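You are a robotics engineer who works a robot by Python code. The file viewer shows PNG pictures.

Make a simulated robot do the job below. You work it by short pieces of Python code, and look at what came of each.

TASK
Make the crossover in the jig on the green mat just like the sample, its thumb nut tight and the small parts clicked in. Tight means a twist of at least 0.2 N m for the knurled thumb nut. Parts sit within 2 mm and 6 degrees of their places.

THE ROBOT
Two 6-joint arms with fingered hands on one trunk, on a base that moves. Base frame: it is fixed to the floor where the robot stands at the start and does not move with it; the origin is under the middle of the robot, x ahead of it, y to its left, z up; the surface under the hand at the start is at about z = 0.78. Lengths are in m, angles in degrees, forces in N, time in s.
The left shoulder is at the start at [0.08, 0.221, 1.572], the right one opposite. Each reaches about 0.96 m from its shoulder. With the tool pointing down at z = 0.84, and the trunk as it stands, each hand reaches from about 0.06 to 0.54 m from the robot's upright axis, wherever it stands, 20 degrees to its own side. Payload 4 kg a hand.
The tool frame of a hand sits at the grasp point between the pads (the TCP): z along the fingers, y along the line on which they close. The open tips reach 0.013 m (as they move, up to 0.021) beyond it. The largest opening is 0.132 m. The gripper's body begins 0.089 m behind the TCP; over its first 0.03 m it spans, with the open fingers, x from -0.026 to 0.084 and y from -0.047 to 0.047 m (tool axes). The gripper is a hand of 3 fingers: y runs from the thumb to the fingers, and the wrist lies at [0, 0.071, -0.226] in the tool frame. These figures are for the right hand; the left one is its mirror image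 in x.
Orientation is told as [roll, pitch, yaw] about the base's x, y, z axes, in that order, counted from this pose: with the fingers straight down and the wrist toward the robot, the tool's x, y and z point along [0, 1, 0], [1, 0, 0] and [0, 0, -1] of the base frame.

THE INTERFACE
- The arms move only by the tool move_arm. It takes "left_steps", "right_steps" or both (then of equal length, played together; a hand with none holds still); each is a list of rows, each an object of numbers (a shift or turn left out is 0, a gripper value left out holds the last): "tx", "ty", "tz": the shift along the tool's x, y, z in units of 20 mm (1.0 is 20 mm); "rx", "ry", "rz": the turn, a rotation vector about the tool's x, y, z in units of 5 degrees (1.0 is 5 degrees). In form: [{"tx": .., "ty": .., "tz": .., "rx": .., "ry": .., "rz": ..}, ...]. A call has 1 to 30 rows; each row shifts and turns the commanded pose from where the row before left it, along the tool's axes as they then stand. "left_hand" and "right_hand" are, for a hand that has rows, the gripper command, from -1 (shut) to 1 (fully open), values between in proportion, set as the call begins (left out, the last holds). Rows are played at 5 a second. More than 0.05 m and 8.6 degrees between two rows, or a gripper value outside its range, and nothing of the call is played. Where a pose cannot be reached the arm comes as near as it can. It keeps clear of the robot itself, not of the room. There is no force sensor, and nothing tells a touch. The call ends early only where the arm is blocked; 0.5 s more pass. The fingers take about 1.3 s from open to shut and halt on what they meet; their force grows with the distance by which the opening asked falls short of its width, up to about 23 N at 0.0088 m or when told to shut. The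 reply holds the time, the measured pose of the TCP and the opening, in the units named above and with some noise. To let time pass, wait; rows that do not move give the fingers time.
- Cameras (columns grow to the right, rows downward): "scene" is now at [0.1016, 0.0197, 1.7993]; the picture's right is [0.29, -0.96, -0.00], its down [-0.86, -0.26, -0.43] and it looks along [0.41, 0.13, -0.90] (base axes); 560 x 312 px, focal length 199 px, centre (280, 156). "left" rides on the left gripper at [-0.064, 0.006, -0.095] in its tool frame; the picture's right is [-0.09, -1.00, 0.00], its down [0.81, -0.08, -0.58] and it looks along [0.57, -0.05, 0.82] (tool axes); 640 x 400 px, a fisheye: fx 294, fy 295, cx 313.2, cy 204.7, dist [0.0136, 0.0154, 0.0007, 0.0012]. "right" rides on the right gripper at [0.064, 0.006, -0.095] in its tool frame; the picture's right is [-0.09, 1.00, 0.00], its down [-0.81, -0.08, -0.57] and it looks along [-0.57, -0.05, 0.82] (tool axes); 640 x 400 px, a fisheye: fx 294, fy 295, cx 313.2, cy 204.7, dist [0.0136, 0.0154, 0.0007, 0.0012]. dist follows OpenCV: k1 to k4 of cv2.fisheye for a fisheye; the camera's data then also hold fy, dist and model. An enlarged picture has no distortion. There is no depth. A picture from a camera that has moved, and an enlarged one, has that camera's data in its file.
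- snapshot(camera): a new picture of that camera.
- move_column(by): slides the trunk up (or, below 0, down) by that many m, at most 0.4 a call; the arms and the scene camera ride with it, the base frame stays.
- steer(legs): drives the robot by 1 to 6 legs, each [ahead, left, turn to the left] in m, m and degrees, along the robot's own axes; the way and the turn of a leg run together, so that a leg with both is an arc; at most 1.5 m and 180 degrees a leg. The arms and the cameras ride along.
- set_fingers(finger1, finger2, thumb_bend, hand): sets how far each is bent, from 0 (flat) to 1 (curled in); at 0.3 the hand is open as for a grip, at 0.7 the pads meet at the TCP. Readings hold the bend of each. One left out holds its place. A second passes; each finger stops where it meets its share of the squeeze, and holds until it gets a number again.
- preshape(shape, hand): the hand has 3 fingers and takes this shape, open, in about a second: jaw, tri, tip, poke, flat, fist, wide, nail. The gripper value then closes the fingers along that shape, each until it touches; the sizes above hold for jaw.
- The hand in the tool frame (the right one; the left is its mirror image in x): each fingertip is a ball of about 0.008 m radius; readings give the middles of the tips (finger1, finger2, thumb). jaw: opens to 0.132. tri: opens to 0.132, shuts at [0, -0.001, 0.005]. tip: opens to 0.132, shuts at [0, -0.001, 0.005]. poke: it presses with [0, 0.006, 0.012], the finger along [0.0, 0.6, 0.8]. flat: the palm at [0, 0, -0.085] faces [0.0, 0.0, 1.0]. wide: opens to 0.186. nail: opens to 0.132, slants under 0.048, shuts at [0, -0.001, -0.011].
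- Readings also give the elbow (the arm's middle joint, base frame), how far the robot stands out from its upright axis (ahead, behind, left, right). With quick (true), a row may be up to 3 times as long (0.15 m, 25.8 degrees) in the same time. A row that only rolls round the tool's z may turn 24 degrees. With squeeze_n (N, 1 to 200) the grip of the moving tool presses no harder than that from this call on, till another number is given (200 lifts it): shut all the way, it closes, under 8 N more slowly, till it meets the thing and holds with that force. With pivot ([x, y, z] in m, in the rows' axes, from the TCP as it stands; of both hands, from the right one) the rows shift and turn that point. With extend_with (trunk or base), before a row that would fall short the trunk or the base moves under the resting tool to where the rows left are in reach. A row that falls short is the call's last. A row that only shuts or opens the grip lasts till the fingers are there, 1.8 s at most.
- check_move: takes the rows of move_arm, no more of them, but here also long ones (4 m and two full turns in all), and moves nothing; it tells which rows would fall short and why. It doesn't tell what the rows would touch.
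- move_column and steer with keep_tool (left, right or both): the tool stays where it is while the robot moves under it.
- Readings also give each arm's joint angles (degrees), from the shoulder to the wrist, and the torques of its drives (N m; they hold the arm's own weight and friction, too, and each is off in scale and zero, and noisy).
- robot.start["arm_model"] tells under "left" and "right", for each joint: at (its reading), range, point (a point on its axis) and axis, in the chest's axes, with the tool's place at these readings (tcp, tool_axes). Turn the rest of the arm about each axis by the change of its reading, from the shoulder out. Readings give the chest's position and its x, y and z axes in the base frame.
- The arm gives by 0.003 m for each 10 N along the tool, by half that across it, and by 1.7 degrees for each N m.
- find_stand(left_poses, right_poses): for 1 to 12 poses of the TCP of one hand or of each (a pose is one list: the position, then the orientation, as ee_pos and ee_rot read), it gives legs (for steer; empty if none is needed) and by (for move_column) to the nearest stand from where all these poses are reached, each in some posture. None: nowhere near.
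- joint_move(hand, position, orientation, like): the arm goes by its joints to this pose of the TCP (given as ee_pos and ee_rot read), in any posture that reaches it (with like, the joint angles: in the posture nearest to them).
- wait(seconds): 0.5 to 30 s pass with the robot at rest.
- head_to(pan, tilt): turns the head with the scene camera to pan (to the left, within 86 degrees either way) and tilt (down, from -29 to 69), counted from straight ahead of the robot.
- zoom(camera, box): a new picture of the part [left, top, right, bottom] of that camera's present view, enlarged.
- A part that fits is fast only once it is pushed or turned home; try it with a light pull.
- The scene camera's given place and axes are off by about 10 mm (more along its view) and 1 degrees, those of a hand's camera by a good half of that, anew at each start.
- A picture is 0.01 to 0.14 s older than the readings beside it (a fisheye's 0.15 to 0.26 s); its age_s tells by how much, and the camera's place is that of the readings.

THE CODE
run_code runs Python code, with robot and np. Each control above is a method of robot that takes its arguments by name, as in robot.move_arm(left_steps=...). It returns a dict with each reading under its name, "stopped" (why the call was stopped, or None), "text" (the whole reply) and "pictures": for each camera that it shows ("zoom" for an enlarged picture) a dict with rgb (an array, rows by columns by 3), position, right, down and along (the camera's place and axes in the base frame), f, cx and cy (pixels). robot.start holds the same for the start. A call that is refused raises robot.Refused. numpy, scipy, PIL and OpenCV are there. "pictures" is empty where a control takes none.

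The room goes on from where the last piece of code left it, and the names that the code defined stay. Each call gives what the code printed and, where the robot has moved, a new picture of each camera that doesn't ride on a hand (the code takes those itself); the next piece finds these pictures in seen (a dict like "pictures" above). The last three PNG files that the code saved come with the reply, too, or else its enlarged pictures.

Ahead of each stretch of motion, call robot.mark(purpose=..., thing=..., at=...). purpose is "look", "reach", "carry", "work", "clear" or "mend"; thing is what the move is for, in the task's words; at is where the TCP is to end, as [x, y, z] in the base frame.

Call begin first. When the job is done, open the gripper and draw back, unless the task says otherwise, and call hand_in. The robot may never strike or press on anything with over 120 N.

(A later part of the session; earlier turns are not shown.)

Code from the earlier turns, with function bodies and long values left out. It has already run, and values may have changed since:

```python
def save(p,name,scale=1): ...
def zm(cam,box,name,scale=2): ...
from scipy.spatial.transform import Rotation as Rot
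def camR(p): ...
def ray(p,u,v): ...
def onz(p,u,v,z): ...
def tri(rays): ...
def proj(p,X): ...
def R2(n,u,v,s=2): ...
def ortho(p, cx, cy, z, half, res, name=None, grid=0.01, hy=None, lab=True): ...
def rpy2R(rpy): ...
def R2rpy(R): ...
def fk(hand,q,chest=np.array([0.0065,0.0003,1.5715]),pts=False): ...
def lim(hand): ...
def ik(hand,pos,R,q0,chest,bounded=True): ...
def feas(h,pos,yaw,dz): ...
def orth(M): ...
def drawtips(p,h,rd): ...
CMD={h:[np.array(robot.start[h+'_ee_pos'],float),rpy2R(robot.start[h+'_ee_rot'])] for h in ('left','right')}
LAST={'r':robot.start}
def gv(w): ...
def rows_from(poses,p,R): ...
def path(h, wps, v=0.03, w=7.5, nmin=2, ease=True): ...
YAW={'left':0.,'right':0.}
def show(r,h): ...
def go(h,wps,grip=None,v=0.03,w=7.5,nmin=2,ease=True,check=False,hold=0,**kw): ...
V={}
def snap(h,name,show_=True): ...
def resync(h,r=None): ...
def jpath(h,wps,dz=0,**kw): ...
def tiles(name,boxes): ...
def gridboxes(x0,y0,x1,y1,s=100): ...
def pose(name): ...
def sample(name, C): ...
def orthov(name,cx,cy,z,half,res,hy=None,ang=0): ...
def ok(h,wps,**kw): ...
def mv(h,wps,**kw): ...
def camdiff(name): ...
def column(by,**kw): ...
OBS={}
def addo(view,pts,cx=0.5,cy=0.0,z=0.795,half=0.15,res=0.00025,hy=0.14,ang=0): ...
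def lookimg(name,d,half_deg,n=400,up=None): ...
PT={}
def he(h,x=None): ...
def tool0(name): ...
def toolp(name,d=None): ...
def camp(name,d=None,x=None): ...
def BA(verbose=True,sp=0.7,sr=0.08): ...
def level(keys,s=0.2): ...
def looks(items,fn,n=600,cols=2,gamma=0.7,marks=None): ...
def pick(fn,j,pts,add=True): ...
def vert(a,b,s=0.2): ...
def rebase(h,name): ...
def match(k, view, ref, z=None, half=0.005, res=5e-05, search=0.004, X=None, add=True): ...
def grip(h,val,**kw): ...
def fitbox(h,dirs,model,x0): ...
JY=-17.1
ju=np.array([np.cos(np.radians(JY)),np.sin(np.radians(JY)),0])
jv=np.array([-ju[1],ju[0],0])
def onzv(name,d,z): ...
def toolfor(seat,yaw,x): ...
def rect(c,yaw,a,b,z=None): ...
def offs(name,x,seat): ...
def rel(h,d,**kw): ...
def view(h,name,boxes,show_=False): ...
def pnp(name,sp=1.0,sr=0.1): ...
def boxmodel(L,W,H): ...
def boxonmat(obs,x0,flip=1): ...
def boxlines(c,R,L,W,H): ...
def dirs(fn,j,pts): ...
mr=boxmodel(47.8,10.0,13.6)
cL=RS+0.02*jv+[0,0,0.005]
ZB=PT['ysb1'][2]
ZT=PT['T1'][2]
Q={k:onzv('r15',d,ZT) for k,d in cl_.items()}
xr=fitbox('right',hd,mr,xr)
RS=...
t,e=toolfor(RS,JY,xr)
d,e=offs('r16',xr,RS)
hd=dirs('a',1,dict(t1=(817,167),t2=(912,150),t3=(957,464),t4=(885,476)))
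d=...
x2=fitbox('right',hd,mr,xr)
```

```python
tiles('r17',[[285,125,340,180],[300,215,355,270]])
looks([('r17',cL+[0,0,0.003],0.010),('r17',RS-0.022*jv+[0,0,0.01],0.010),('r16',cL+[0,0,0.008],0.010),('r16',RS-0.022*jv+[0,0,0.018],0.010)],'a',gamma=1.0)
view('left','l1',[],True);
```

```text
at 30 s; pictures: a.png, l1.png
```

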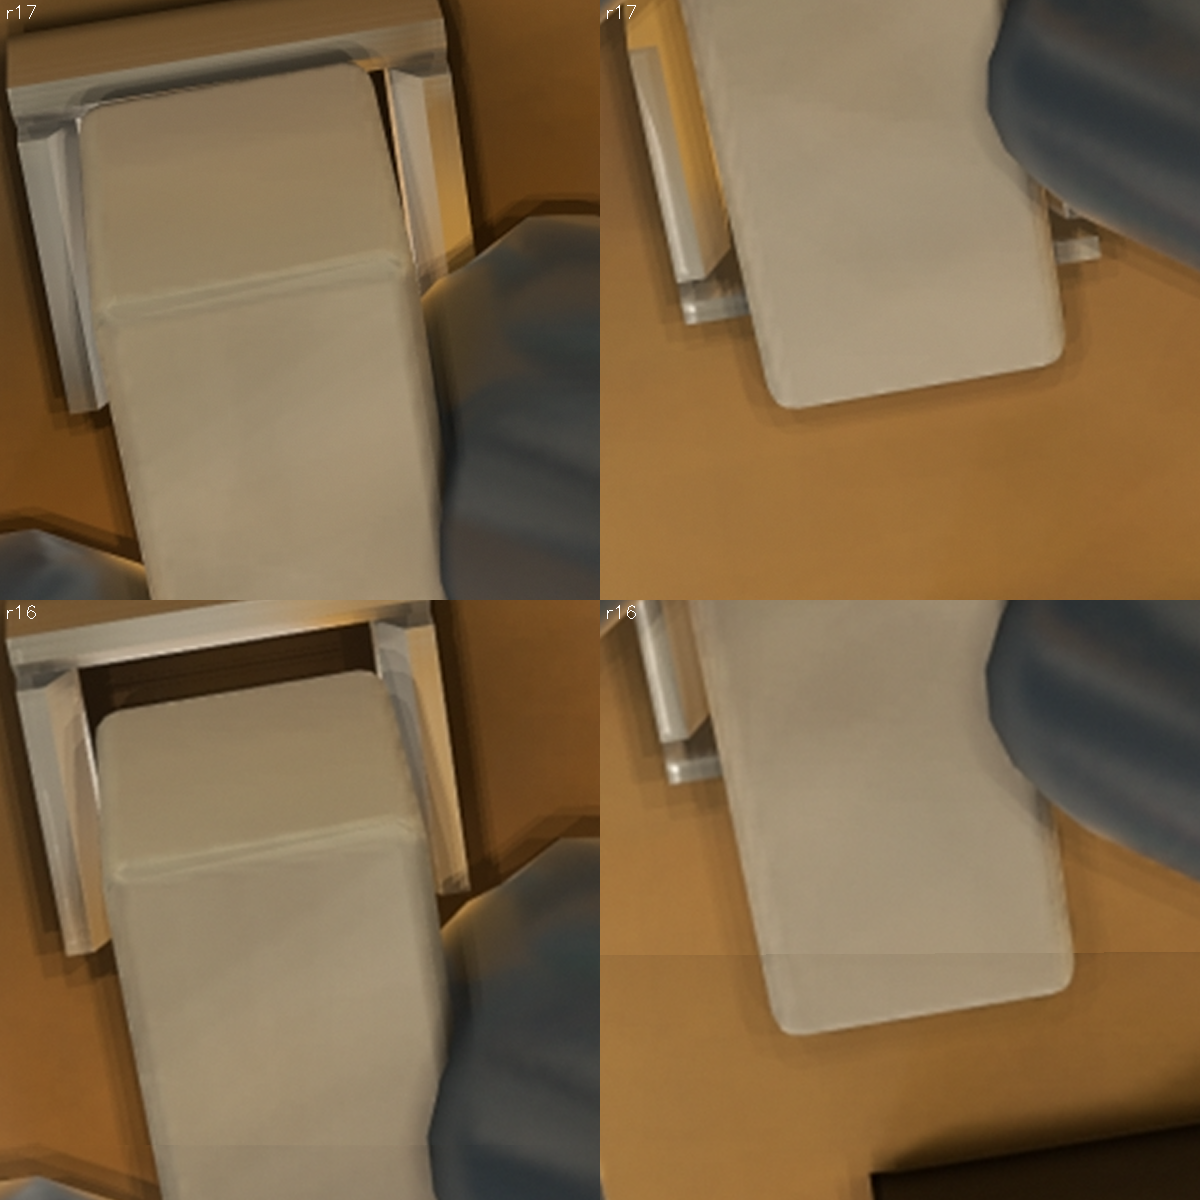

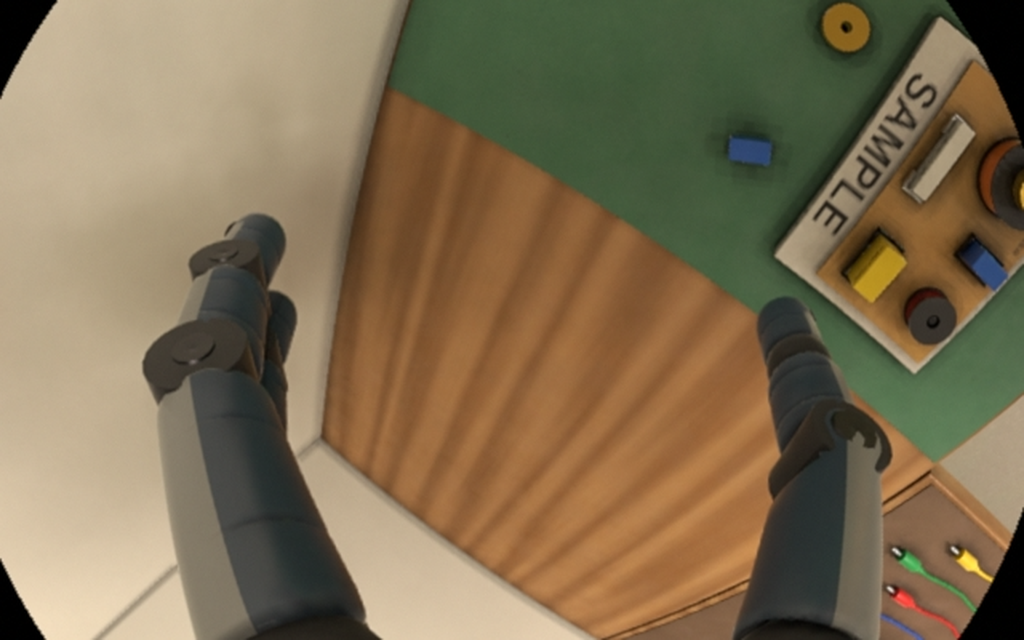

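```python
hd=dirs('a',0,dict(b1=(78,109),b2=(372,57),t1=(98,315),t2=(415,255))); hd.update(dirs('a',1,dict(t3=(1068,361),t4=(776,412))))
x2=fitbox('right',hd,mr,xr); offs('r17',x2,RS)
def corners(name,x,m,ref):
    t,R=toolp(name); Rp=R@Rot.from_rotvec(np.radians(x[3:])).as_matrix(); b=t+R@(x[:3]*1e-3)
    for k,v in m.items():
        P=(b+Rp@v*1e-3-ref)*1000; print(k,np.round([P@ju,P@jv,P[2]],2))
corners('r17',x2,mr,RS)
for k,d in dirs('a',1,dict(cR3=(687,325),cR2=(1101,257))).items():
    P=(onzv('r17',d,ZT)-RS)*1000; print(k,np.round([P@ju,P@jv,P[2]],2))
hd=dirs('a',2,dict(b1=(94,716),b2=(381,665),t1=(102,876),t2=(424,819))); hd.update(dirs('a',3,dict(t3=(1078,988),t4=(778,1040))))
x1=fitbox('right',hd,mr,xr); corners('r16',x1,mr,RS)
```

```text
fit [-0.74 -2.1  12.96  5.02  4.62 -3.26] rms 0.045
offset u,v,z mm [0.05 0.73 0.6 ] rpy [  5.67   0.07 -16.66]
t1 [-5.11 23.14 16.5 ]
t2 [ 4.89 23.21 16.48]
t3 [  5.25 -24.35  11.77]
t4 [ -4.75 -24.43  11.78]
b1 [-5.14 24.48  2.96]
b2 [ 4.86 24.56  2.95]
b3 [  5.23 -23.01  -1.77]
b4 [ -4.77 -23.09  -1.76]
cR3 [ -7.5  -25.84   5.1 ]
cR2 [  7.13 -25.89   5.1 ]
fit [-1.36 -1.85 13.86  4.88 -1.46 -3.16] rms 0.026
t1 [-4.71 24.31 21.43]
t2 [ 5.28 24.32 21.4 ]
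t3 [  5.31 -23.48  22.09]
t4 [ -4.69 -23.48  22.12]
b1 [-4.76 24.12  7.83]
b2 [ 5.24 24.12  7.8 ]
b3 [  5.27 -23.67   8.49]
b4 [ -4.73 -23.68   8.52]
at 30 s; pictures: none, as the robot has not moved
```

```python
robot.mark(purpose='work',thing='white resistor',at=[0.4116,0.0405,0.807])
def seq(h,pl,**kw):
    poses=[(np.array(p,float),rpy2R(e)) for p,e in pl]
    r=robot.move_arm(**{h+'_steps':rows_from(poses,*CMD[h])},**kw)
    CMD[h]=[poses[-1][0].copy(),poses[-1][1].copy()]; YAW[h]=pl[-1][1][2]; LAST['r']=r; show(r,h)
    if r['stopped'] or 'out of reach' in r['text']: print(r['text'])
    return r
c=CMD['right'][0].copy(); e=R2rpy(CMD['right'][1]); print(e)
s=-0.0012*jv; up=np.array([0,0,0.001])
r=seq('right',[(c+0.3*s+2.5*up,e+[-0.5,0,0]),(c+s+4.5*up,e+[-1.5,0,0]),(c+s+4.5*up,e+[-2.5,0,0]),(c+s+2*up,e+[-2.5,0,0]),(c+s,e+[-2.5,0,0]),(c+s,e+[-2.5,0,0])])
view('right','r18',[[280,120,345,185],[295,210,360,275],[205,10,275,85],[445,5,525,80],[305,265,385,345]])
looks([('r18',cL+[0,0,0.003],0.011),('r18',RS-0.022*jv+[0,0,0.01],0.011),('r18',PT['scrA'],0.014),('r18',PT['scrD'],0.014)],'a',gamma=0.9)
```

```text
[  0.956   -4.6693 -20.2805]
right t 31.1 stop None pos [0.4117, 0.041, 0.8077] rot [-1.1, -4.9, -20.5] open 0.0074 err mm [0.9 0.8 6.8] chest 1.5218
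   q [-33.1, 15.3, 0.0, 58.7, 27.1, -96.5, 51.6] tau [0.43, 7.29, -0.53, 4.08, -0.41, 0.6, -0.24] tips [[0.0115, 0.0079, 0.0034], [-0.0125, 0.0098, 0.0061], [0.0, -0.0121, 0.0039]]
at 31 s; pictures: scene, a.png
```

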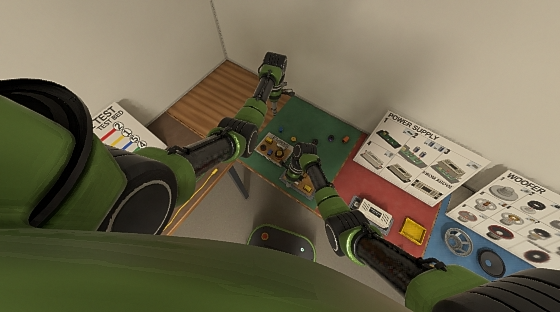

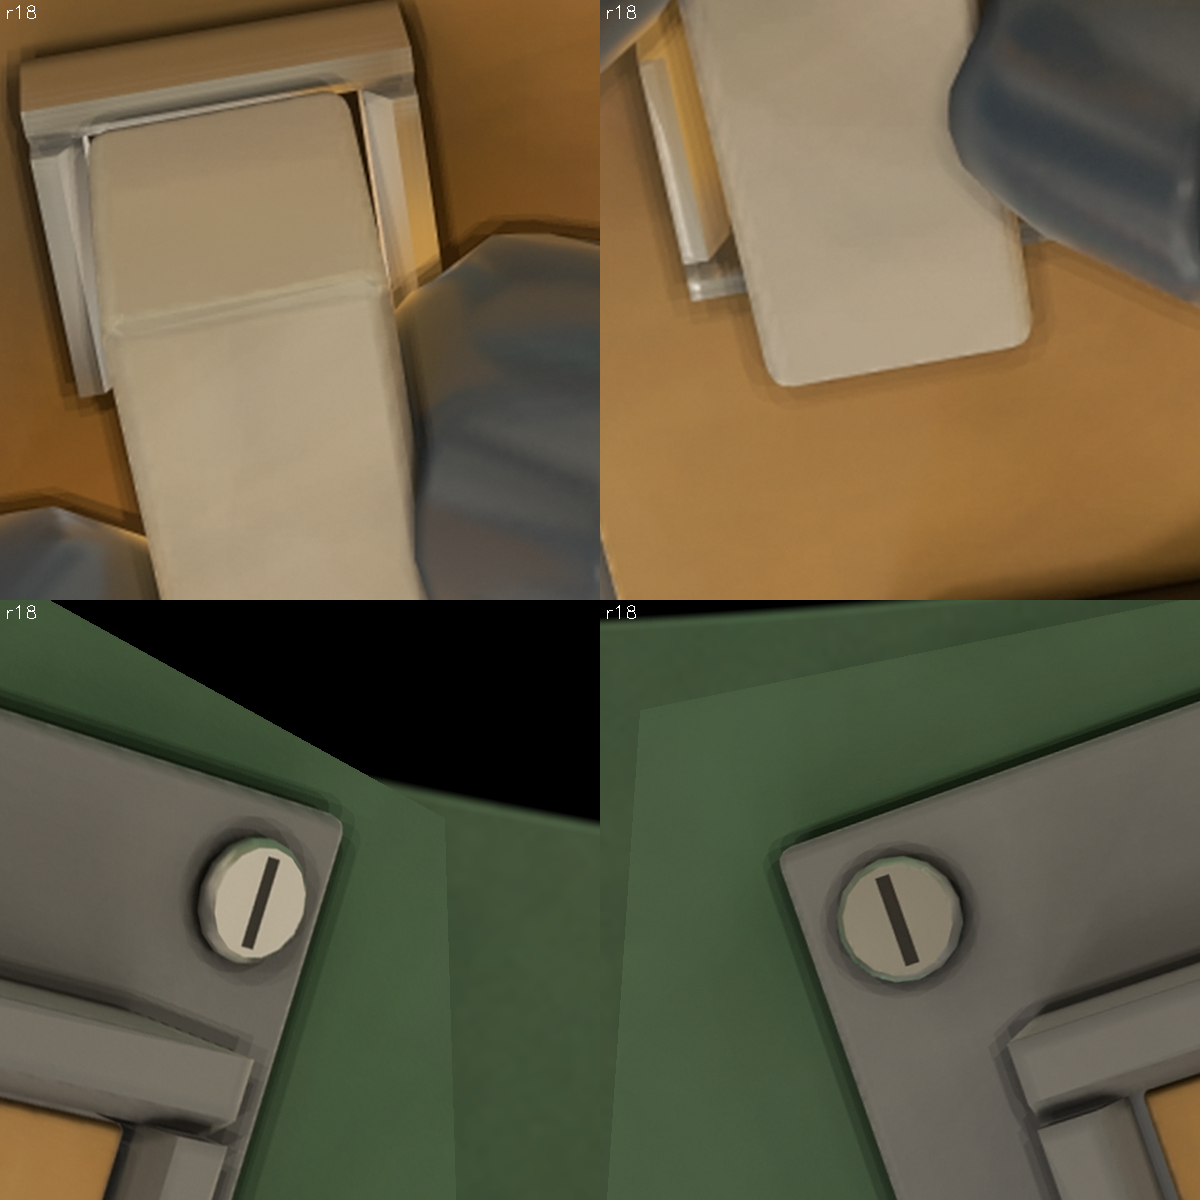

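```python
pick('a',0,dict(ncL2=(410,45),ncL3=(21,113),ncL4=(81,398)))
pick('a',2,dict(scrA=(261,902))); pick('a',3,dict(scrD=(897,920)))
pnp('r18'); OBS.pop('r18')
hd=dirs('a',0,dict(b1=(86,136),b2=(348,88),t1=(104,336),t2=(390,281))); hd.update(dirs('a',1,dict(t3=(1035,343),t4=(775,390))))
x2=fitbox('right',hd,mr,xr); offs('r18',x2,RS); corners('r18',x2,mr,RS)
for k,d in {**dirs('a',1,dict(cR3=(692,302))),**dirs('a',0,dict(cL2=(410,45),cL3=(21,113),cL4=(81,398)))}.items():
    P=(onzv('r18',d,ZT)-RS)*1000; print(k,np.round([P@ju,P@jv,P[2]],2))
t,R=toolp('r18')
for tp in LAST['r']['right_fingertips']:
    P=(t+R@np.array(tp)-RS)*1000; print('tip',np.round([P@ju,P@jv,P[2]],2))
tiles('r18',[[270,100,375,200],[270,180,375,280]])
looks([('r18',RS+[0,0,0.01],0.034)],'a',n=1100,cols=1)
zm('scene',[283,150,323,180],'s_now');
```

```text
r18 pnp [ 1.04  0.11  0.18 -0.01 -0.02 -0.1 ] rms 0.57 tcp [0.4118 0.0414 0.8071] vs cmd mm [1.07 1.21 6.12]
fit [-0.05 -2.1  12.67  5.01  7.23 -3.63] rms 0.035
offset u,v,z mm [0.08 0.51 0.82] rpy [  6.05  -0.11 -16.64]
t1 [-5.14 22.8  16.85]
t2 [ 4.86 22.88 16.87]
t3 [  5.26 -24.65  11.84]
t4 [ -4.74 -24.73  11.82]
b1 [-5.12 24.24  3.33]
b2 [ 4.88 24.32  3.35]
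b3 [  5.27 -23.22  -1.69]
b4 [ -4.73 -23.3   -1.71]
cR3 [ -7.51 -25.85   5.1 ]
cL2 [ 7.39 26.39  5.1 ]
cL3 [-7.23 26.38  5.1 ]
cL4 [-7.26 14.11  5.1 ]
tip [ 9.93 11.66 10.72]
tip [ 10.59 -12.47   8.62]
tip [-10.62   1.35   8.69]
s_now {'position': [0.0978, 0.0206, 1.7498], 'right': [0.2925, -0.9563, -0.0001], 'down': [-0.8635, -0.2641, -0.4296], 'along': [0.4108, 0.1258, -0.903], 'f': 2068.5, 'cx': 40.8, 'cy': 62.4, 'age_s': 0.028} (312, 560, 3)
at 31 s; pictures: a.png, s_now.png
```

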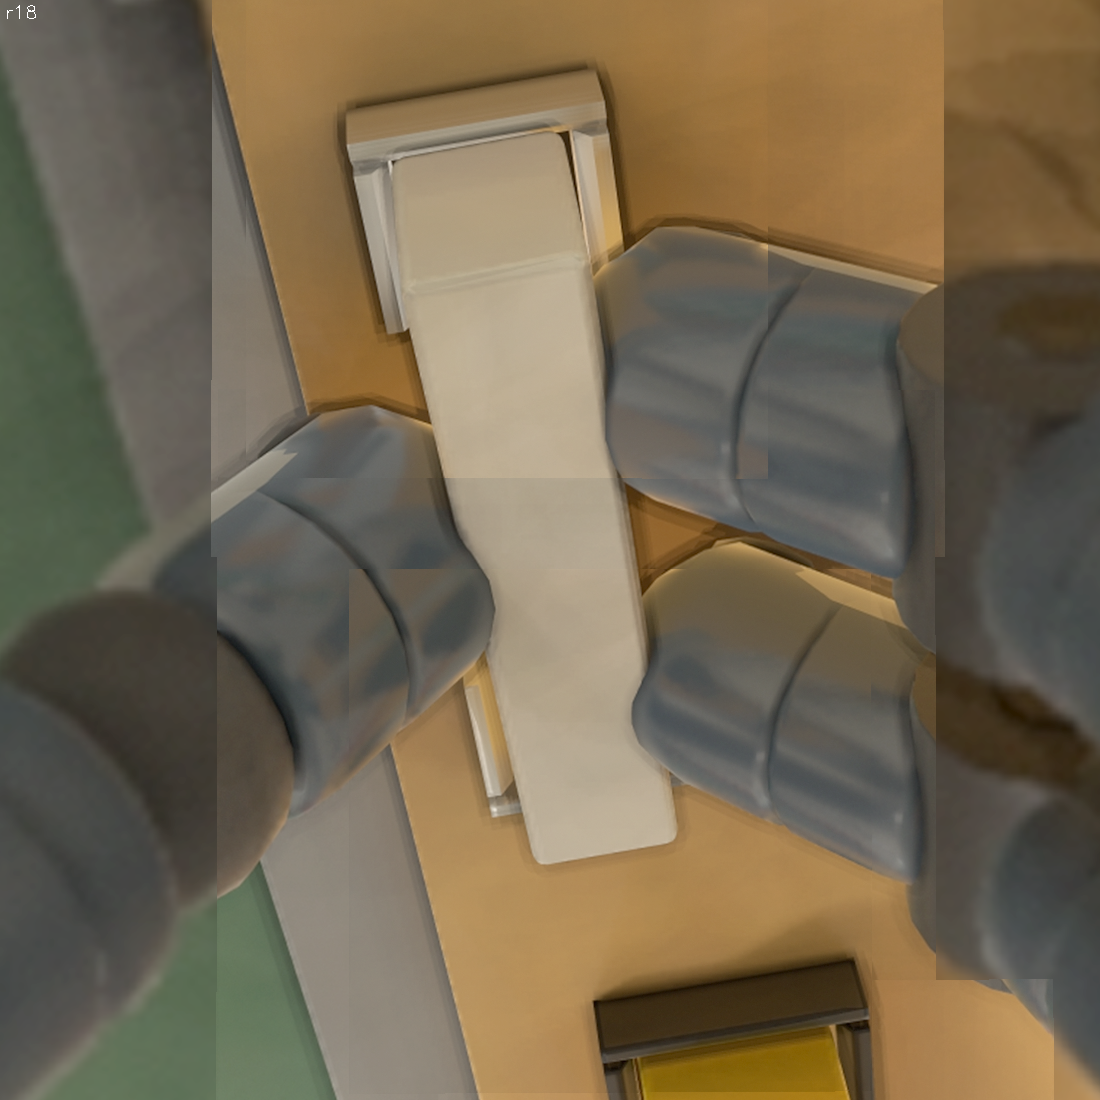

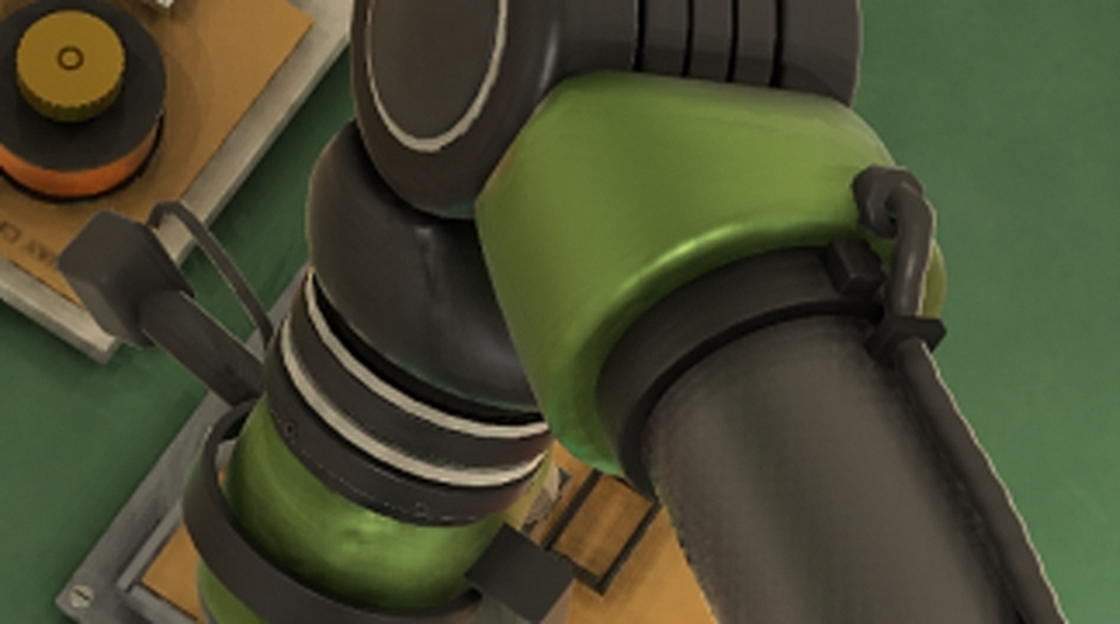

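```python
robot.mark(purpose='mend',thing='white resistor',at=[0.4116,0.041,0.822])
c=CMD['right'][0].copy(); e=R2rpy(CMD['right'][1])
r=seq('right',[(c+3*up,e+[0.7,0,0]),(c+6*up,e+[1.5,0,0])])
r=grip('right',gv(0.018))
view('right','r19',[[275,115,360,200],[285,195,370,280],[205,10,275,85],[445,5,525,80]])
looks([('r19',cL+[0,0,0.003],0.011),('r19',RS-0.022*jv+[0,0,0.01],0.011),('r19',PT['scrA'],0.014),('r19',PT['scrD'],0.014)],'a',gamma=0.9)
```

```text
right t 31.9 stop None pos [0.4128, 0.0402, 0.8077] rot [-0.1, -4.8, -20.5] open 0.0072 err mm [ 2.  -0.   0.8] chest 1.522
   q [-32.8, 14.3, 0.0, 60.3, 27.5, -96.5, 51.0] tau [0.4, 11.16, -0.55, 8.49, 0.37, -0.29, -0.16] tips [[0.012, 0.009, 0.0033], [-0.0119, 0.0091, 0.0042], [0.0, -0.0121, 0.0039]]
right t 33.2 stop None pos [0.4123, 0.0401, 0.8075] rot [-0.1, -4.8, -20.5] open 0.0179 err mm [ 1.5 -0.1  0.6] chest 1.5222
   q [-32.8, 14.2, 0.0, 60.3, 27.5, -96.4, 51.0] tau [-0.27, 11.68, -0.19, 8.62, 0.35, -0.36, -0.14] tips [[0.0109, 0.016, 0.0046], [-0.0122, 0.016, 0.0048], [0.0, -0.0183, 0.0039]]
at 33 s; pictures: scene, a.png
```

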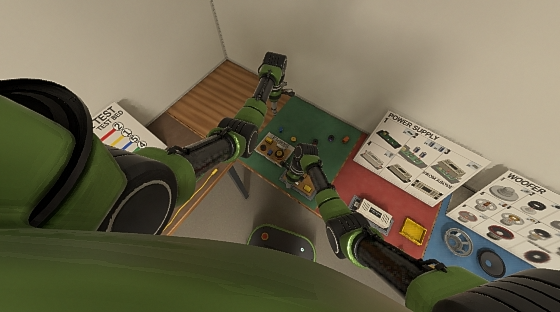

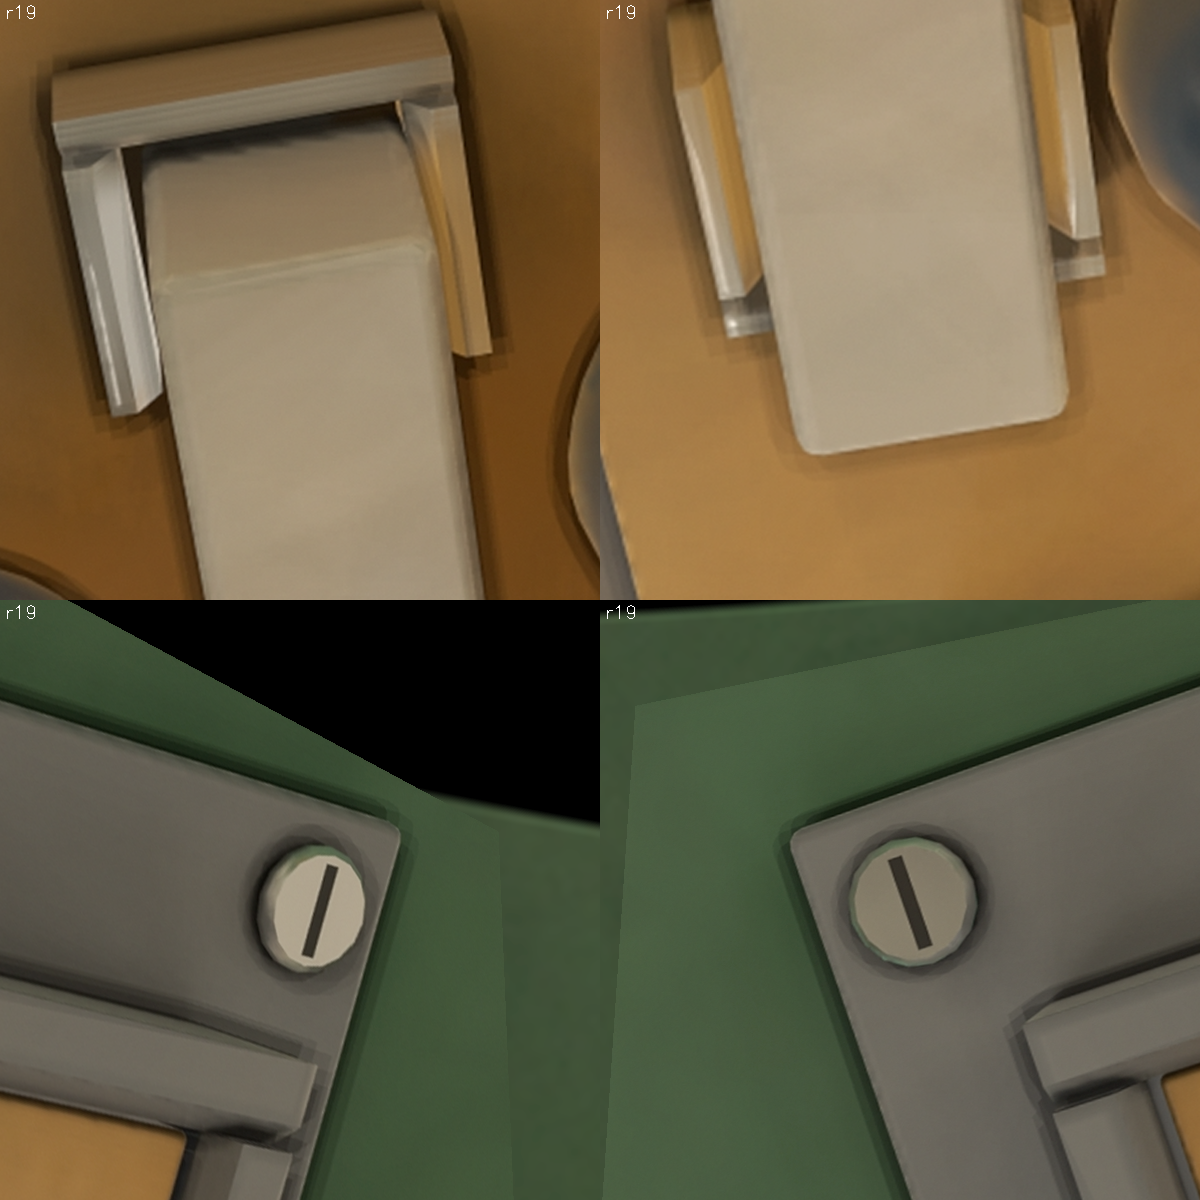

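```python
pick('a',0,dict(ncL2=(452,54),ncL3=(53,122),ncL4=(111,417),ncL1=(492,352)))
pick('a',2,dict(scrA=(320,911))); pick('a',3,dict(scrD=(910,902)))
pnp('r19'); OBS.pop('r19')
hd=dirs('a',0,dict(b1=(141,155),b2=(399,111),t1=(153,292),t2=(434,243))); hd.update(dirs('a',1,dict(t3=(1072,413),t4=(803,458))))
x2=fitbox('right',hd,mr,xr); offs('r19',x2,RS); corners('r19',x2,mr,RS)
for k,d in {**dirs('a',1,dict(cR3=(728,338),cR2=(1105,274))),**dirs('a',0,dict(cL2=(452,54),cL3=(53,122),cL4=(111,417)))}.items():
    P=(onzv('r19',d,ZT)-RS)*1000; print(k,np.round([P@ju,P@jv,P[2]],2))
```

```text
r19 pnp [-0.87  0.27 -0.61 -0.   -0.02 -0.02] rms 0.4 tcp [0.411  0.0406 0.8062] vs cmd mm [ 0.28  0.44 -0.7 ]
fit [-2.44 -1.6  14.98  4.91 -1.47 -2.69] rms 0.059
offset u,v,z mm [ 0.1  -2.67 -2.26] rpy [ -1.59   0.03 -17.86]
t1 [-4.57 21.66 10.67]
t2 [ 5.43 21.53 10.67]
t3 [  4.8  -26.25  11.99]
t4 [ -5.2  -26.11  12.  ]
b1 [-4.58 21.29 -2.92]
b2 [ 5.42 21.15 -2.93]
b3 [  4.78 -26.62  -1.6 ]
b4 [ -5.22 -26.49  -1.59]
cR3 [ -7.49 -25.83   5.1 ]
cR2 [  7.13 -25.89   5.1 ]
cL2 [ 7.41 26.34  5.1 ]
cL3 [-7.25 26.4   5.1 ]
cL4 [-7.37 14.15  5.1 ]
at 33 s; pictures: none, as the robot has not moved
```

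```python
rebase('right','r19')
c=CMD['right'][0].copy(); e=R2rpy(CMD['right'][1])
P0=RS+0.0003*ju+0.0002*jv; E0=np.array([0,-2.5,JY])
robot.mark(purpose='work',thing='white resistor',at=list(P0+[0,0,0.022]))
r=seq('right',[(c+6*up,e),((c+P0)/2*[1,1,0]+[0,0,ZB+0.026],(e+E0)/2),(P0+30*up,E0)])
r=seq('right',[(P0+30*up,E0)]*2+[(P0+z*up,E0) for z in (27,24,21,18,15,15)],right_hand=-1.0,squeeze_n=200)
view('right','r20',[[275,115,360,200],[285,195,370,280],[205,10,275,85],[445,5,525,80]])
looks([('r20',cL+[0,0,0.003],0.011),('r20',RS+[0,0,0.01],0.034),('r20',PT['scrA'],0.014),('r20',PT['scrD'],0.014)],'a',gamma=0.9)
```

```text
rebase by mm [ 0.3  0.4 -0.7] rpy [ -0.01  -4.92 -20.49]
right t 34.2 stop None pos [0.4132, 0.0399, 0.8249] rot [0.4, -2.5, -16.8] open 0.0184 err mm [ 2.3 -1.2  1.5] chest 1.5222
   q [-31.9, 14.6, 0.0, 62.5, 28.0, -101.9, 48.4] tau [0.45, 11.96, -0.07, 8.44, 0.36, -0.44, -0.17] tips [[0.0117, 0.0169, 0.0054], [-0.0119, 0.0171, 0.005], [0.0, -0.0183, 0.0039]]
right t 36.6 stop None pos [0.4142, 0.04, 0.817] rot [0.2, -2.5, -17.0] open 0.0001 err mm [ 3.3 -1.1  8.6] chest 1.5205
   q [-31.9, 15.7, 0.0, 59.4, 27.8, -100.4, 47.6] tau [-0.77, 5.57, -0.51, 3.6, 0.45, 0.74, -0.54] tips [[0.0118, 0.0004, 0.003], [-0.0122, 0.0024, 0.0031], [-0.0002, -0.0002, 0.002]]
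at 37 s; pictures: scene, a.png
```

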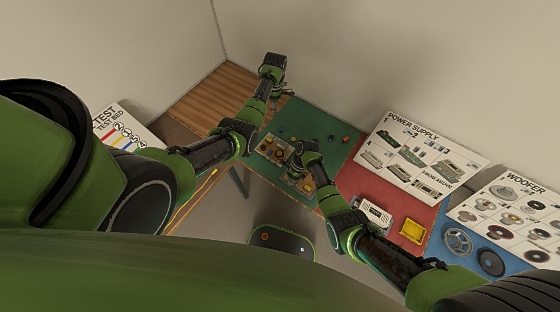

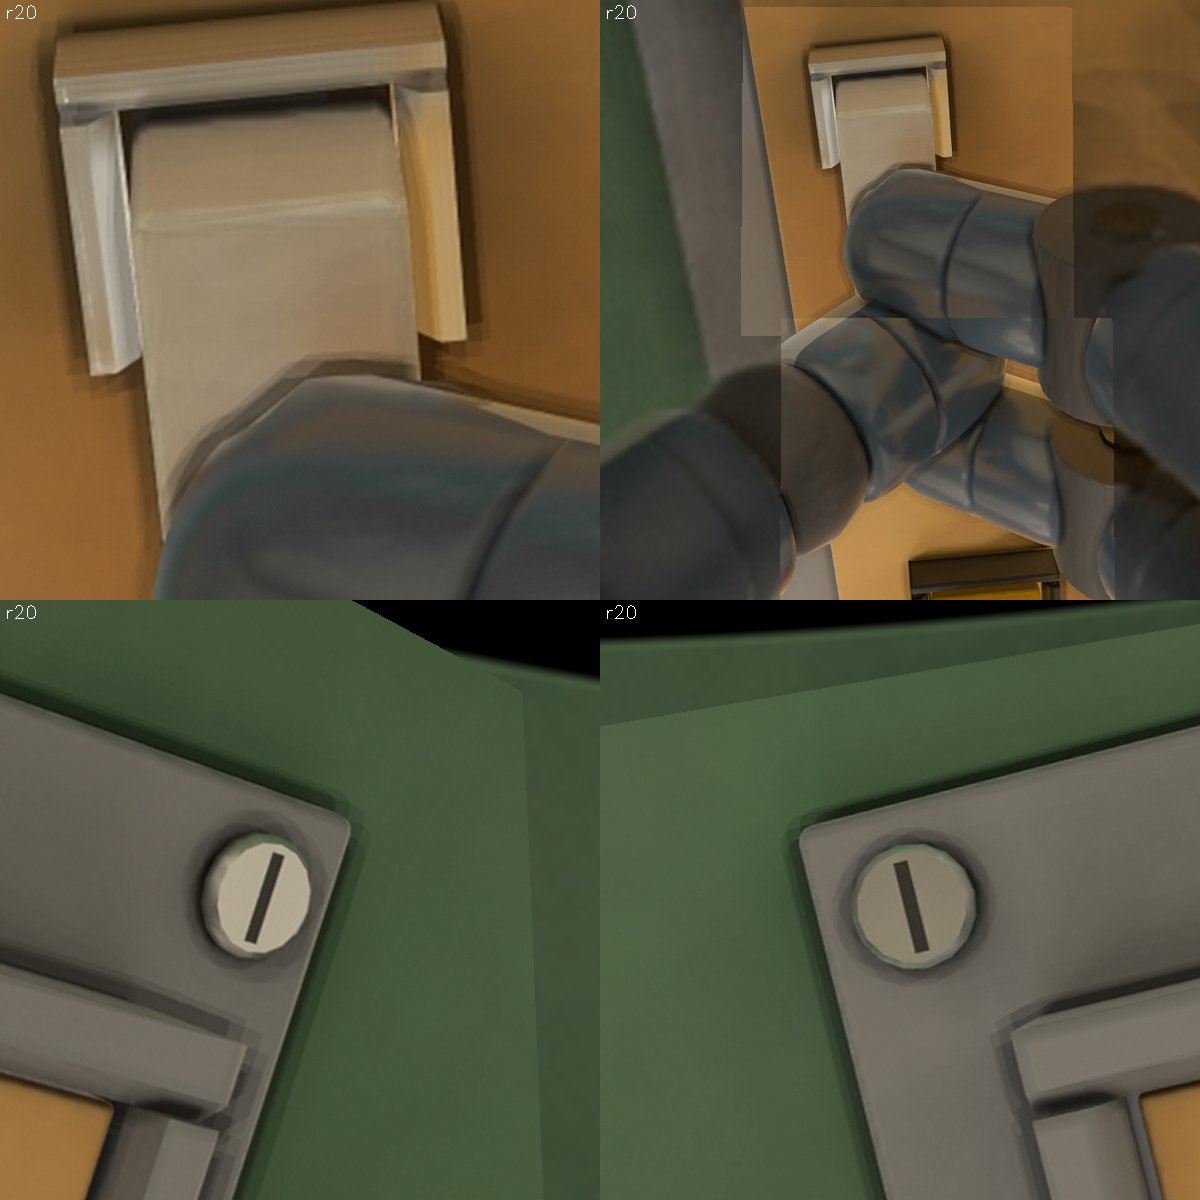

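```python
pick('a',0,dict(ncL2=(446,42),ncL3=(54,80),ncL4=(91,377),ncL1=(466,340)))
pick('a',2,dict(scrA=(264,898))); pick('a',3,dict(scrD=(911,906)))
pnp('r20'); OBS.pop('r20')
def atv(name,d,v,ref):
    o,R=pose(name); d=R@d; s=(v/1000-(o-ref)@jv)/(d@jv); P=(o+s*d-ref)*1000; return np.round([P@ju,P@jv,P[2]],2)
for k,d in dirs('a',0,dict(t1=(132,226),t2=(406,199))).items(): print(k,atv('r20',d,24.0,RS))
print('before',[atv('r19',hd[k],24.0,RS) for k in ('t1','t2')],[atv('r19',hd[k],-23.5,RS) for k in ('t3','t4')])
t,R=toolp('r20'); print((t-RS)@ju,(t-RS)@jv)
```

```text
r20 pnp [ 0.07  1.14 -0.63 -0.   -0.07 -0.03] rms 0.46 tcp [0.4125 0.0407 0.8168] vs cmd mm [ 1.6  -0.47  8.33]
t1 [-4.52 24.   14.25]
t2 [ 5.12 24.   14.31]
before [array([-4.35, 24.  , 15.7 ]), array([ 5.19, 24.  , 15.71])] [array([  4.69, -23.5 ,  14.77]), array([ -5.09, -23.5 ,  14.7 ])]
0.0019675093094846706 0.000225333078328015
at 37 s; pictures: none, as the robot has not moved
```

```python
P1=P0-0.0014*ju
robot.mark(purpose='work',thing='white resistor',at=list(P1+[0,0,0.016]))
r=seq('right',[(P0+20*up,E0),((P0+P1)/2+26*up,E0)])
r=seq('right',[(P1+26*up,E0)]*2+[(P1+z*up,E0) for z in (23,19,15.3,15.3)],right_hand=gv(0.019))
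r=grip('right',-1.0,squeeze_n=14)
view('right','r21',[[275,115,360,200],[285,195,370,280],[205,10,275,85],[445,5,525,80]])
r=seq('right',[(P1+z*up,E0) for z in (17,18.5,18.5)])
view('right','r22',[[275,115,360,200],[285,195,370,280],[205,10,275,85],[445,5,525,80]])
V['r22']['cal']=V['r21']['cal']
looks([('r21',RS+[0,0,0.01],0.034),('r22',RS+[0,0,0.01],0.034),('r21',PT['scrD']+0.01*ju-0.01*jv,0.025),('r22',PT['scrD']+0.01*ju-0.01*jv,0.025)],'a',gamma=0.8)
```

```text
right t 37.6 stop None pos [0.4121, 0.0403, 0.8193] rot [0.0, -2.3, -16.8] open 0.0001 err mm [ 1.8 -1.1 -0.1] chest 1.5211
   q [-32.1, 15.0, 0.0, 61.0, 28.1, -101.3, 48.2] tau [-0.05, 12.06, -0.53, 8.72, 0.38, -0.37, -0.2] tips [[0.0122, 0.0026, 0.0043], [-0.0122, 0.0022, 0.0031], [-0.0002, -0.0002, 0.002]]
right t 39.7 stop None pos [0.4107, 0.0406, 0.8101] rot [0.0, -2.3, -16.8] open 0.0198 err mm [ 1.1 -1.   1.4] chest 1.5212
   q [-32.1, 15.9, 0.0, 58.0, 27.9, -99.4, 47.2] tau [0.62, 12.43, -0.47, 8.26, 0.35, -0.39, -0.18] tips [[0.0118, 0.0173, 0.0052], [-0.0119, 0.018, 0.0049], [0.0007, -0.0182, 0.0033]]
right t 41.0 stop None pos [0.4109, 0.0405, 0.8097] rot [0.0, -2.3, -16.8] open 0.0086 err mm [ 1.3 -1.1  1. ] chest 1.5212
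   q [-32.1, 15.9, 0.0, 57.9, 27.9, -99.3, 47.2] tau [-0.22, 11.49, -0.61, 9.02, 0.51, -0.53, -0.13] tips [[0.0124, 0.0108, 0.005], [-0.0121, 0.01, 0.0053], [-0.0001, -0.0111, 0.0027]]
right t 41.8 stop None pos [0.4113, 0.0408, 0.8126] rot [0.1, -2.3, -16.8] open 0.0086 err mm [ 1.7 -0.8  0.7] chest 1.5212
   q [-32.1, 15.5, 0.0, 59.0, 28.0, -99.8, 47.5] tau [-0.29, 11.41, -0.83, 9.2, 0.62, -0.64, -0.07] tips [[0.0124, 0.0108, 0.005], [-0.0124, 0.0103, 0.0048], [-0.0001, -0.0111, 0.0027]]
at 42 s; pictures: scene, a.png
```

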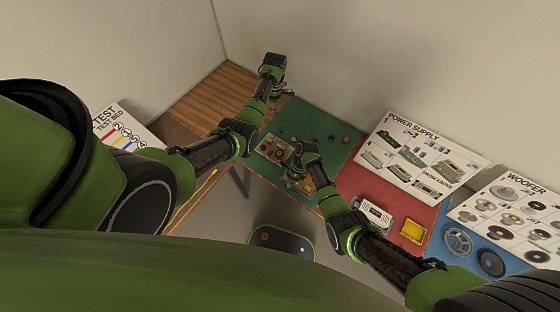

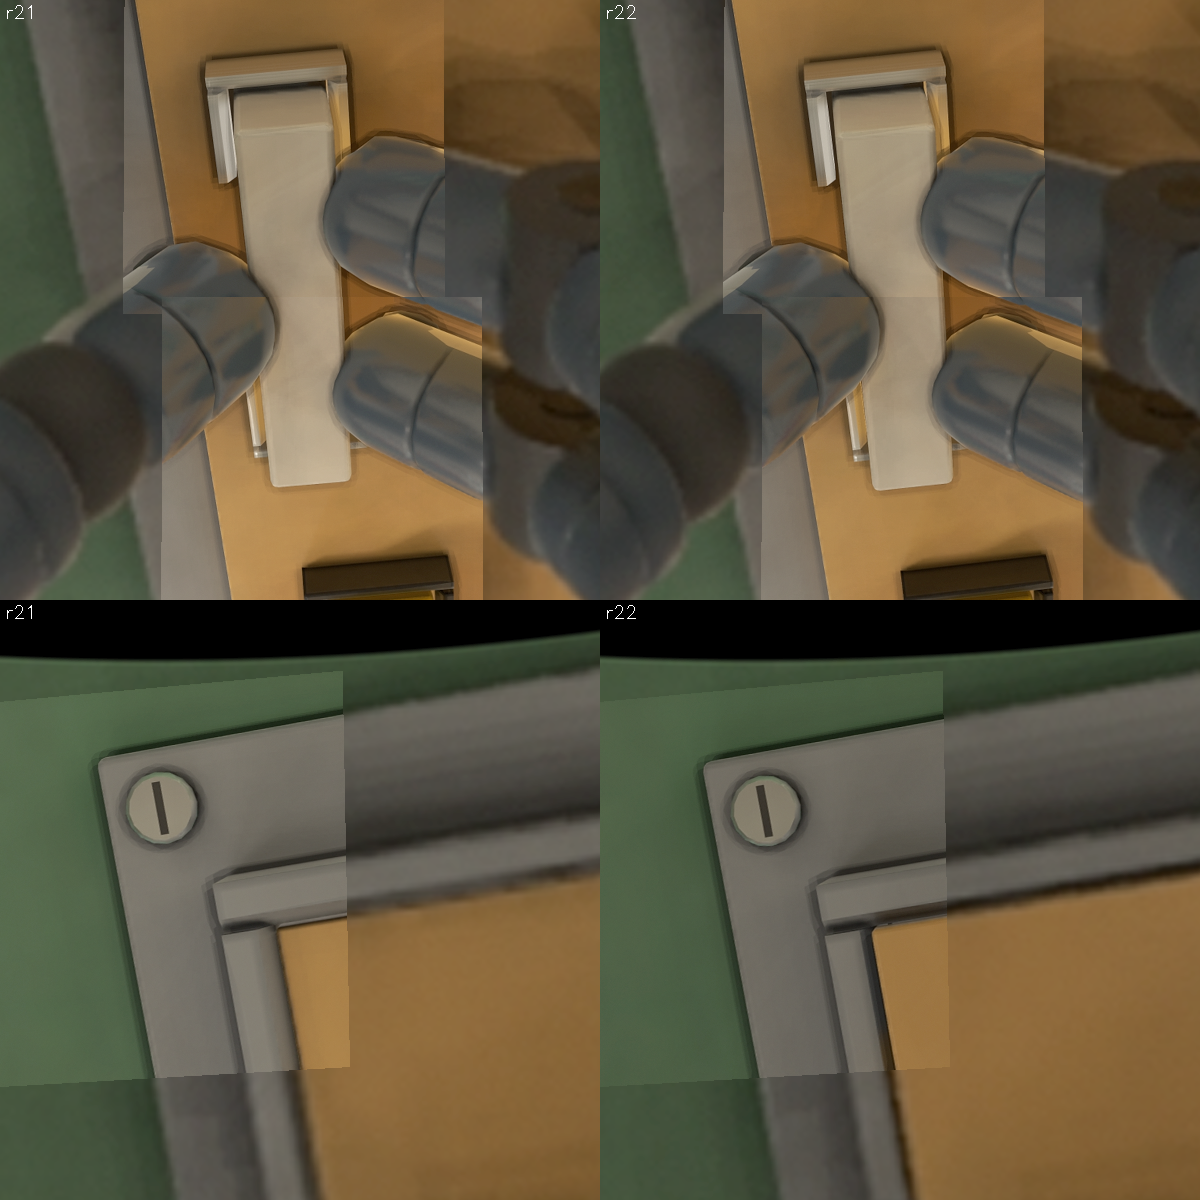

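```python
r=seq('right',[(P1+z*up,E0) for z in (16.5,15.0)])
robot.mark(purpose='clear',thing='white resistor',at=[0.41,0.04,0.86])
r=grip('right',gv(0.022),squeeze_n=200)
def plan2(wl,wr,v=0.03,w=7.5):
    n=max(len(path('left',wl,v,w)[0]),len(path('right',wr,v,w)[0]))
    return path('left',wl,v,w,nmin=n),path('right',wr,v,w,nmin=n)
def go2(wl,wr,gl=None,gr=None,check=False,v=0.03,w=7.5,**kw):
    (pl_,yl),(pr_,yr)=plan2(wl,wr,v,w)
    a=dict(left_steps=rows_from(pl_,*CMD['left']),right_steps=rows_from(pr_,*CMD['right']))
    t=robot.check_move(**a)['text']
    if check or 'every row is in reach' not in t: print(len(pl_),t); return None
    if gl is not None: a['left_hand']=gl
    if gr is not None: a['right_hand']=gr
    r=robot.move_arm(**a,**kw); LAST['r']=r
    for h,ps,y in (('left',pl_,yl),('right',pr_,yr)):
        CMD[h]=[ps[-1][0].copy(),ps[-1][1].copy()]; YAW[h]=y; show(r,h)
    if r['stopped'] or 'out of reach' in r['text']: print(r['text'])
    return r
# pictures for the left camera's calibration, from where it stands
view('left','l1b',[[440,65,500,125],[500,0,560,50],[475,130,560,200],[555,55,640,135],[555,130,640,225]])
c=CMD['right'][0]
wr=[((c[0],c[1]-0.002,0.865),(0,-4,-20)),((0.50,0.02,0.90),(0,-4,-55)),((0.669,-0.007,0.95),-95)]
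wl=[((0.71,0.21,0.985),(0,-18,50)),((0.686,0.194,0.975),103)]
jpath('right',wr); jpath('left',wl); go2(wl,wr,check=True)
looks([('l1b',(0.686,0.194,0.80),0.025),('r3',(0.686,0.194,0.79),0.025),('l1b',PT['nut'],0.02),('l1b',PT['snut'],0.03)],'a')
```

```text
right t 42.5 stop None pos [0.4098, 0.0408, 0.8098] rot [0.0, -2.3, -16.8] open 0.0086 err mm [ 0.2 -0.8  1.4] chest 1.5219
   q [-32.1, 15.8, 0.0, 57.9, 27.9, -99.3, 47.2] tau [-1.04, 11.38, -0.69, 8.52, 0.76, -0.54, -0.17] tips [[0.0124, 0.0108, 0.005], [-0.0124, 0.0103, 0.0048], [-0.0001, -0.0111, 0.0027]]
right t 43.8 stop None pos [0.4094, 0.0412, 0.81] rot [0.0, -2.3, -16.8] open 0.0212 err mm [-0.2 -0.4  1.6] chest 1.5219
   q [-32.1, 15.8, 0.0, 58.0, 27.9, -99.3, 47.2] tau [0.18, 12.12, -0.22, 8.06, 0.41, -0.5, -0.15] tips [[0.0122, 0.0191, 0.0053], [-0.0123, 0.0191, 0.0053], [-0.0001, -0.0196, 0.0043]]
[0.41  0.041 0.823] [  0.  -3. -18.] [ -32.   14.   63.   28. -102.   50.] 0.0 margin 13
[0.414 0.039 0.852] [  0.  -4. -21.] [ -32.   12.   71.   29. -105.   55.] 0.0 margin 10
[0.431 0.035 0.87 ] [  0.  -4. -28.] [ -30.   13.   73.   31. -105.   61.] 0.0 margin 10
[0.449 0.031 0.88 ] [ -0.  -4. -35.] [ -28.   14.   73.   33. -103.   67.] 0.0 margin 12
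[0.469 0.027 0.888] [  0.  -4. -43.] [ -26.   15.   73.   34. -101.   72.] 0.0 margin 14
[0.491 0.022 0.896] [ -0.  -4. -50.] [-24.  17.  71.  35. -98.  76.] 0.0 margin 17
[0.516 0.018 0.904] [ -0.  -3. -57.] [-22.  20.  69.  36. -95.  81.] 0.0 margin 20
[0.543 0.013 0.913] [  0.  -3. -65.] [-20.  22.  66.  37. -92.  85.] 0.0 margin 23
[0.571 0.009 0.921] [  0.  -2. -72.] [-18.  26.  63.  38. -89.  89.] 0.0 margin 26
[0.599 0.004 0.929] [  0.  -2. -78.] [-17.  29.  59.  38. -85.  93.] 0.0 margin 30
[ 0.627 -0.     0.938] [  0.  -1. -85.] [-15.  32.  54.  39. -81.  96.] 0.0 margin 34
[ 0.655 -0.005  0.946] [  0.  -0. -92.] [-14.  36.  49.  39. -76.  99.] 0.0 margin 39
[ 0.669 -0.007  0.95 ] [  0.   0. -95.] [-14.  38.  46.  39. -74. 101.] 0.0 margin 41
[0.728 0.221 0.991] [  0. -28.   3.] [  -0.   38.   54.    1. -105.    4.] 0.0 margin 10
[0.725 0.22  0.99 ] [ -0. -26.  10.] [  -1.   39.   53.    3. -105.   12.] 0.0 margin 10
[0.722 0.218 0.989] [  0. -25.  17.] [  -1.   40.   51.    5. -105.   19.] 0.0 margin 10
[0.72  0.216 0.988] [  0. -23.  24.] [  -1.   41.   49.    7. -105.   27.] 0.0 margin 10
[0.717 0.214 0.987] [  0. -22.  31.] [  -2.   42.   47.   10. -104.   34.] 0.0 margin 11
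[0.714 0.213 0.986] [  0. -20.  38.] [  -2.   43.   45.   13. -103.   41.] 0.0 margin 12
[0.711 0.211 0.985] [  0. -18.  45.] [  -1.   44.   43.   16. -102.   48.] 0.0 margin 13
[0.709 0.209 0.984] [  0. -17.  52.] [  -1.   45.   42.   19. -101.   54.] 0.0 margin 14
[0.706 0.207 0.983] [  0. -15.  59.] [ -0.  45.  41.  22. -99.  60.] 0.0 margin 16
[0.703 0.205 0.982] [ -0. -12.  66.] [  0.  45.  41.  25. -97.  66.] 0.0 margin 18
[0.7   0.203 0.981] [  0. -10.  73.] [  1.  44.  41.  28. -95.  72.] 0.0 margin 20
[0.697 0.201 0.979] [ 0. -8. 79.] [  2.  43.  43.  31. -94.  78.] 0.0 margin 21
[0.694 0.199 0.978] [ 0. -6. 86.] [  2.  41.  46.  34. -91.  83.] 0.0 margin 24
[0.691 0.197 0.977] [-0. -3. 93.] [  3.  39.  49.  37. -89.  89.] 0.0 margin 26
[0.688 0.195 0.976] [ -0.  -1. 100.] [  4.  37.  53.  39. -86.  95.] 0.0 margin 29
[0.686 0.194 0.975] [  0.   0. 103.] [  4.  35.  55.  40. -85.  97.] 0.0 margin 30
16 every row is in reach
left fingertips at the last pose, as now bent (base frame): [[0.679, 0.267, 0.971], [0.656, 0.262, 0.971], [0.701, 0.12, 0.972]]
right fingertips at the last pose, as now bent (base frame): [[0.681, -0.027, 0.946], [0.657, -0.025, 0.946], [0.672, 0.013, 0.947]]
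at 44 s; pictures: scene, a.png
```

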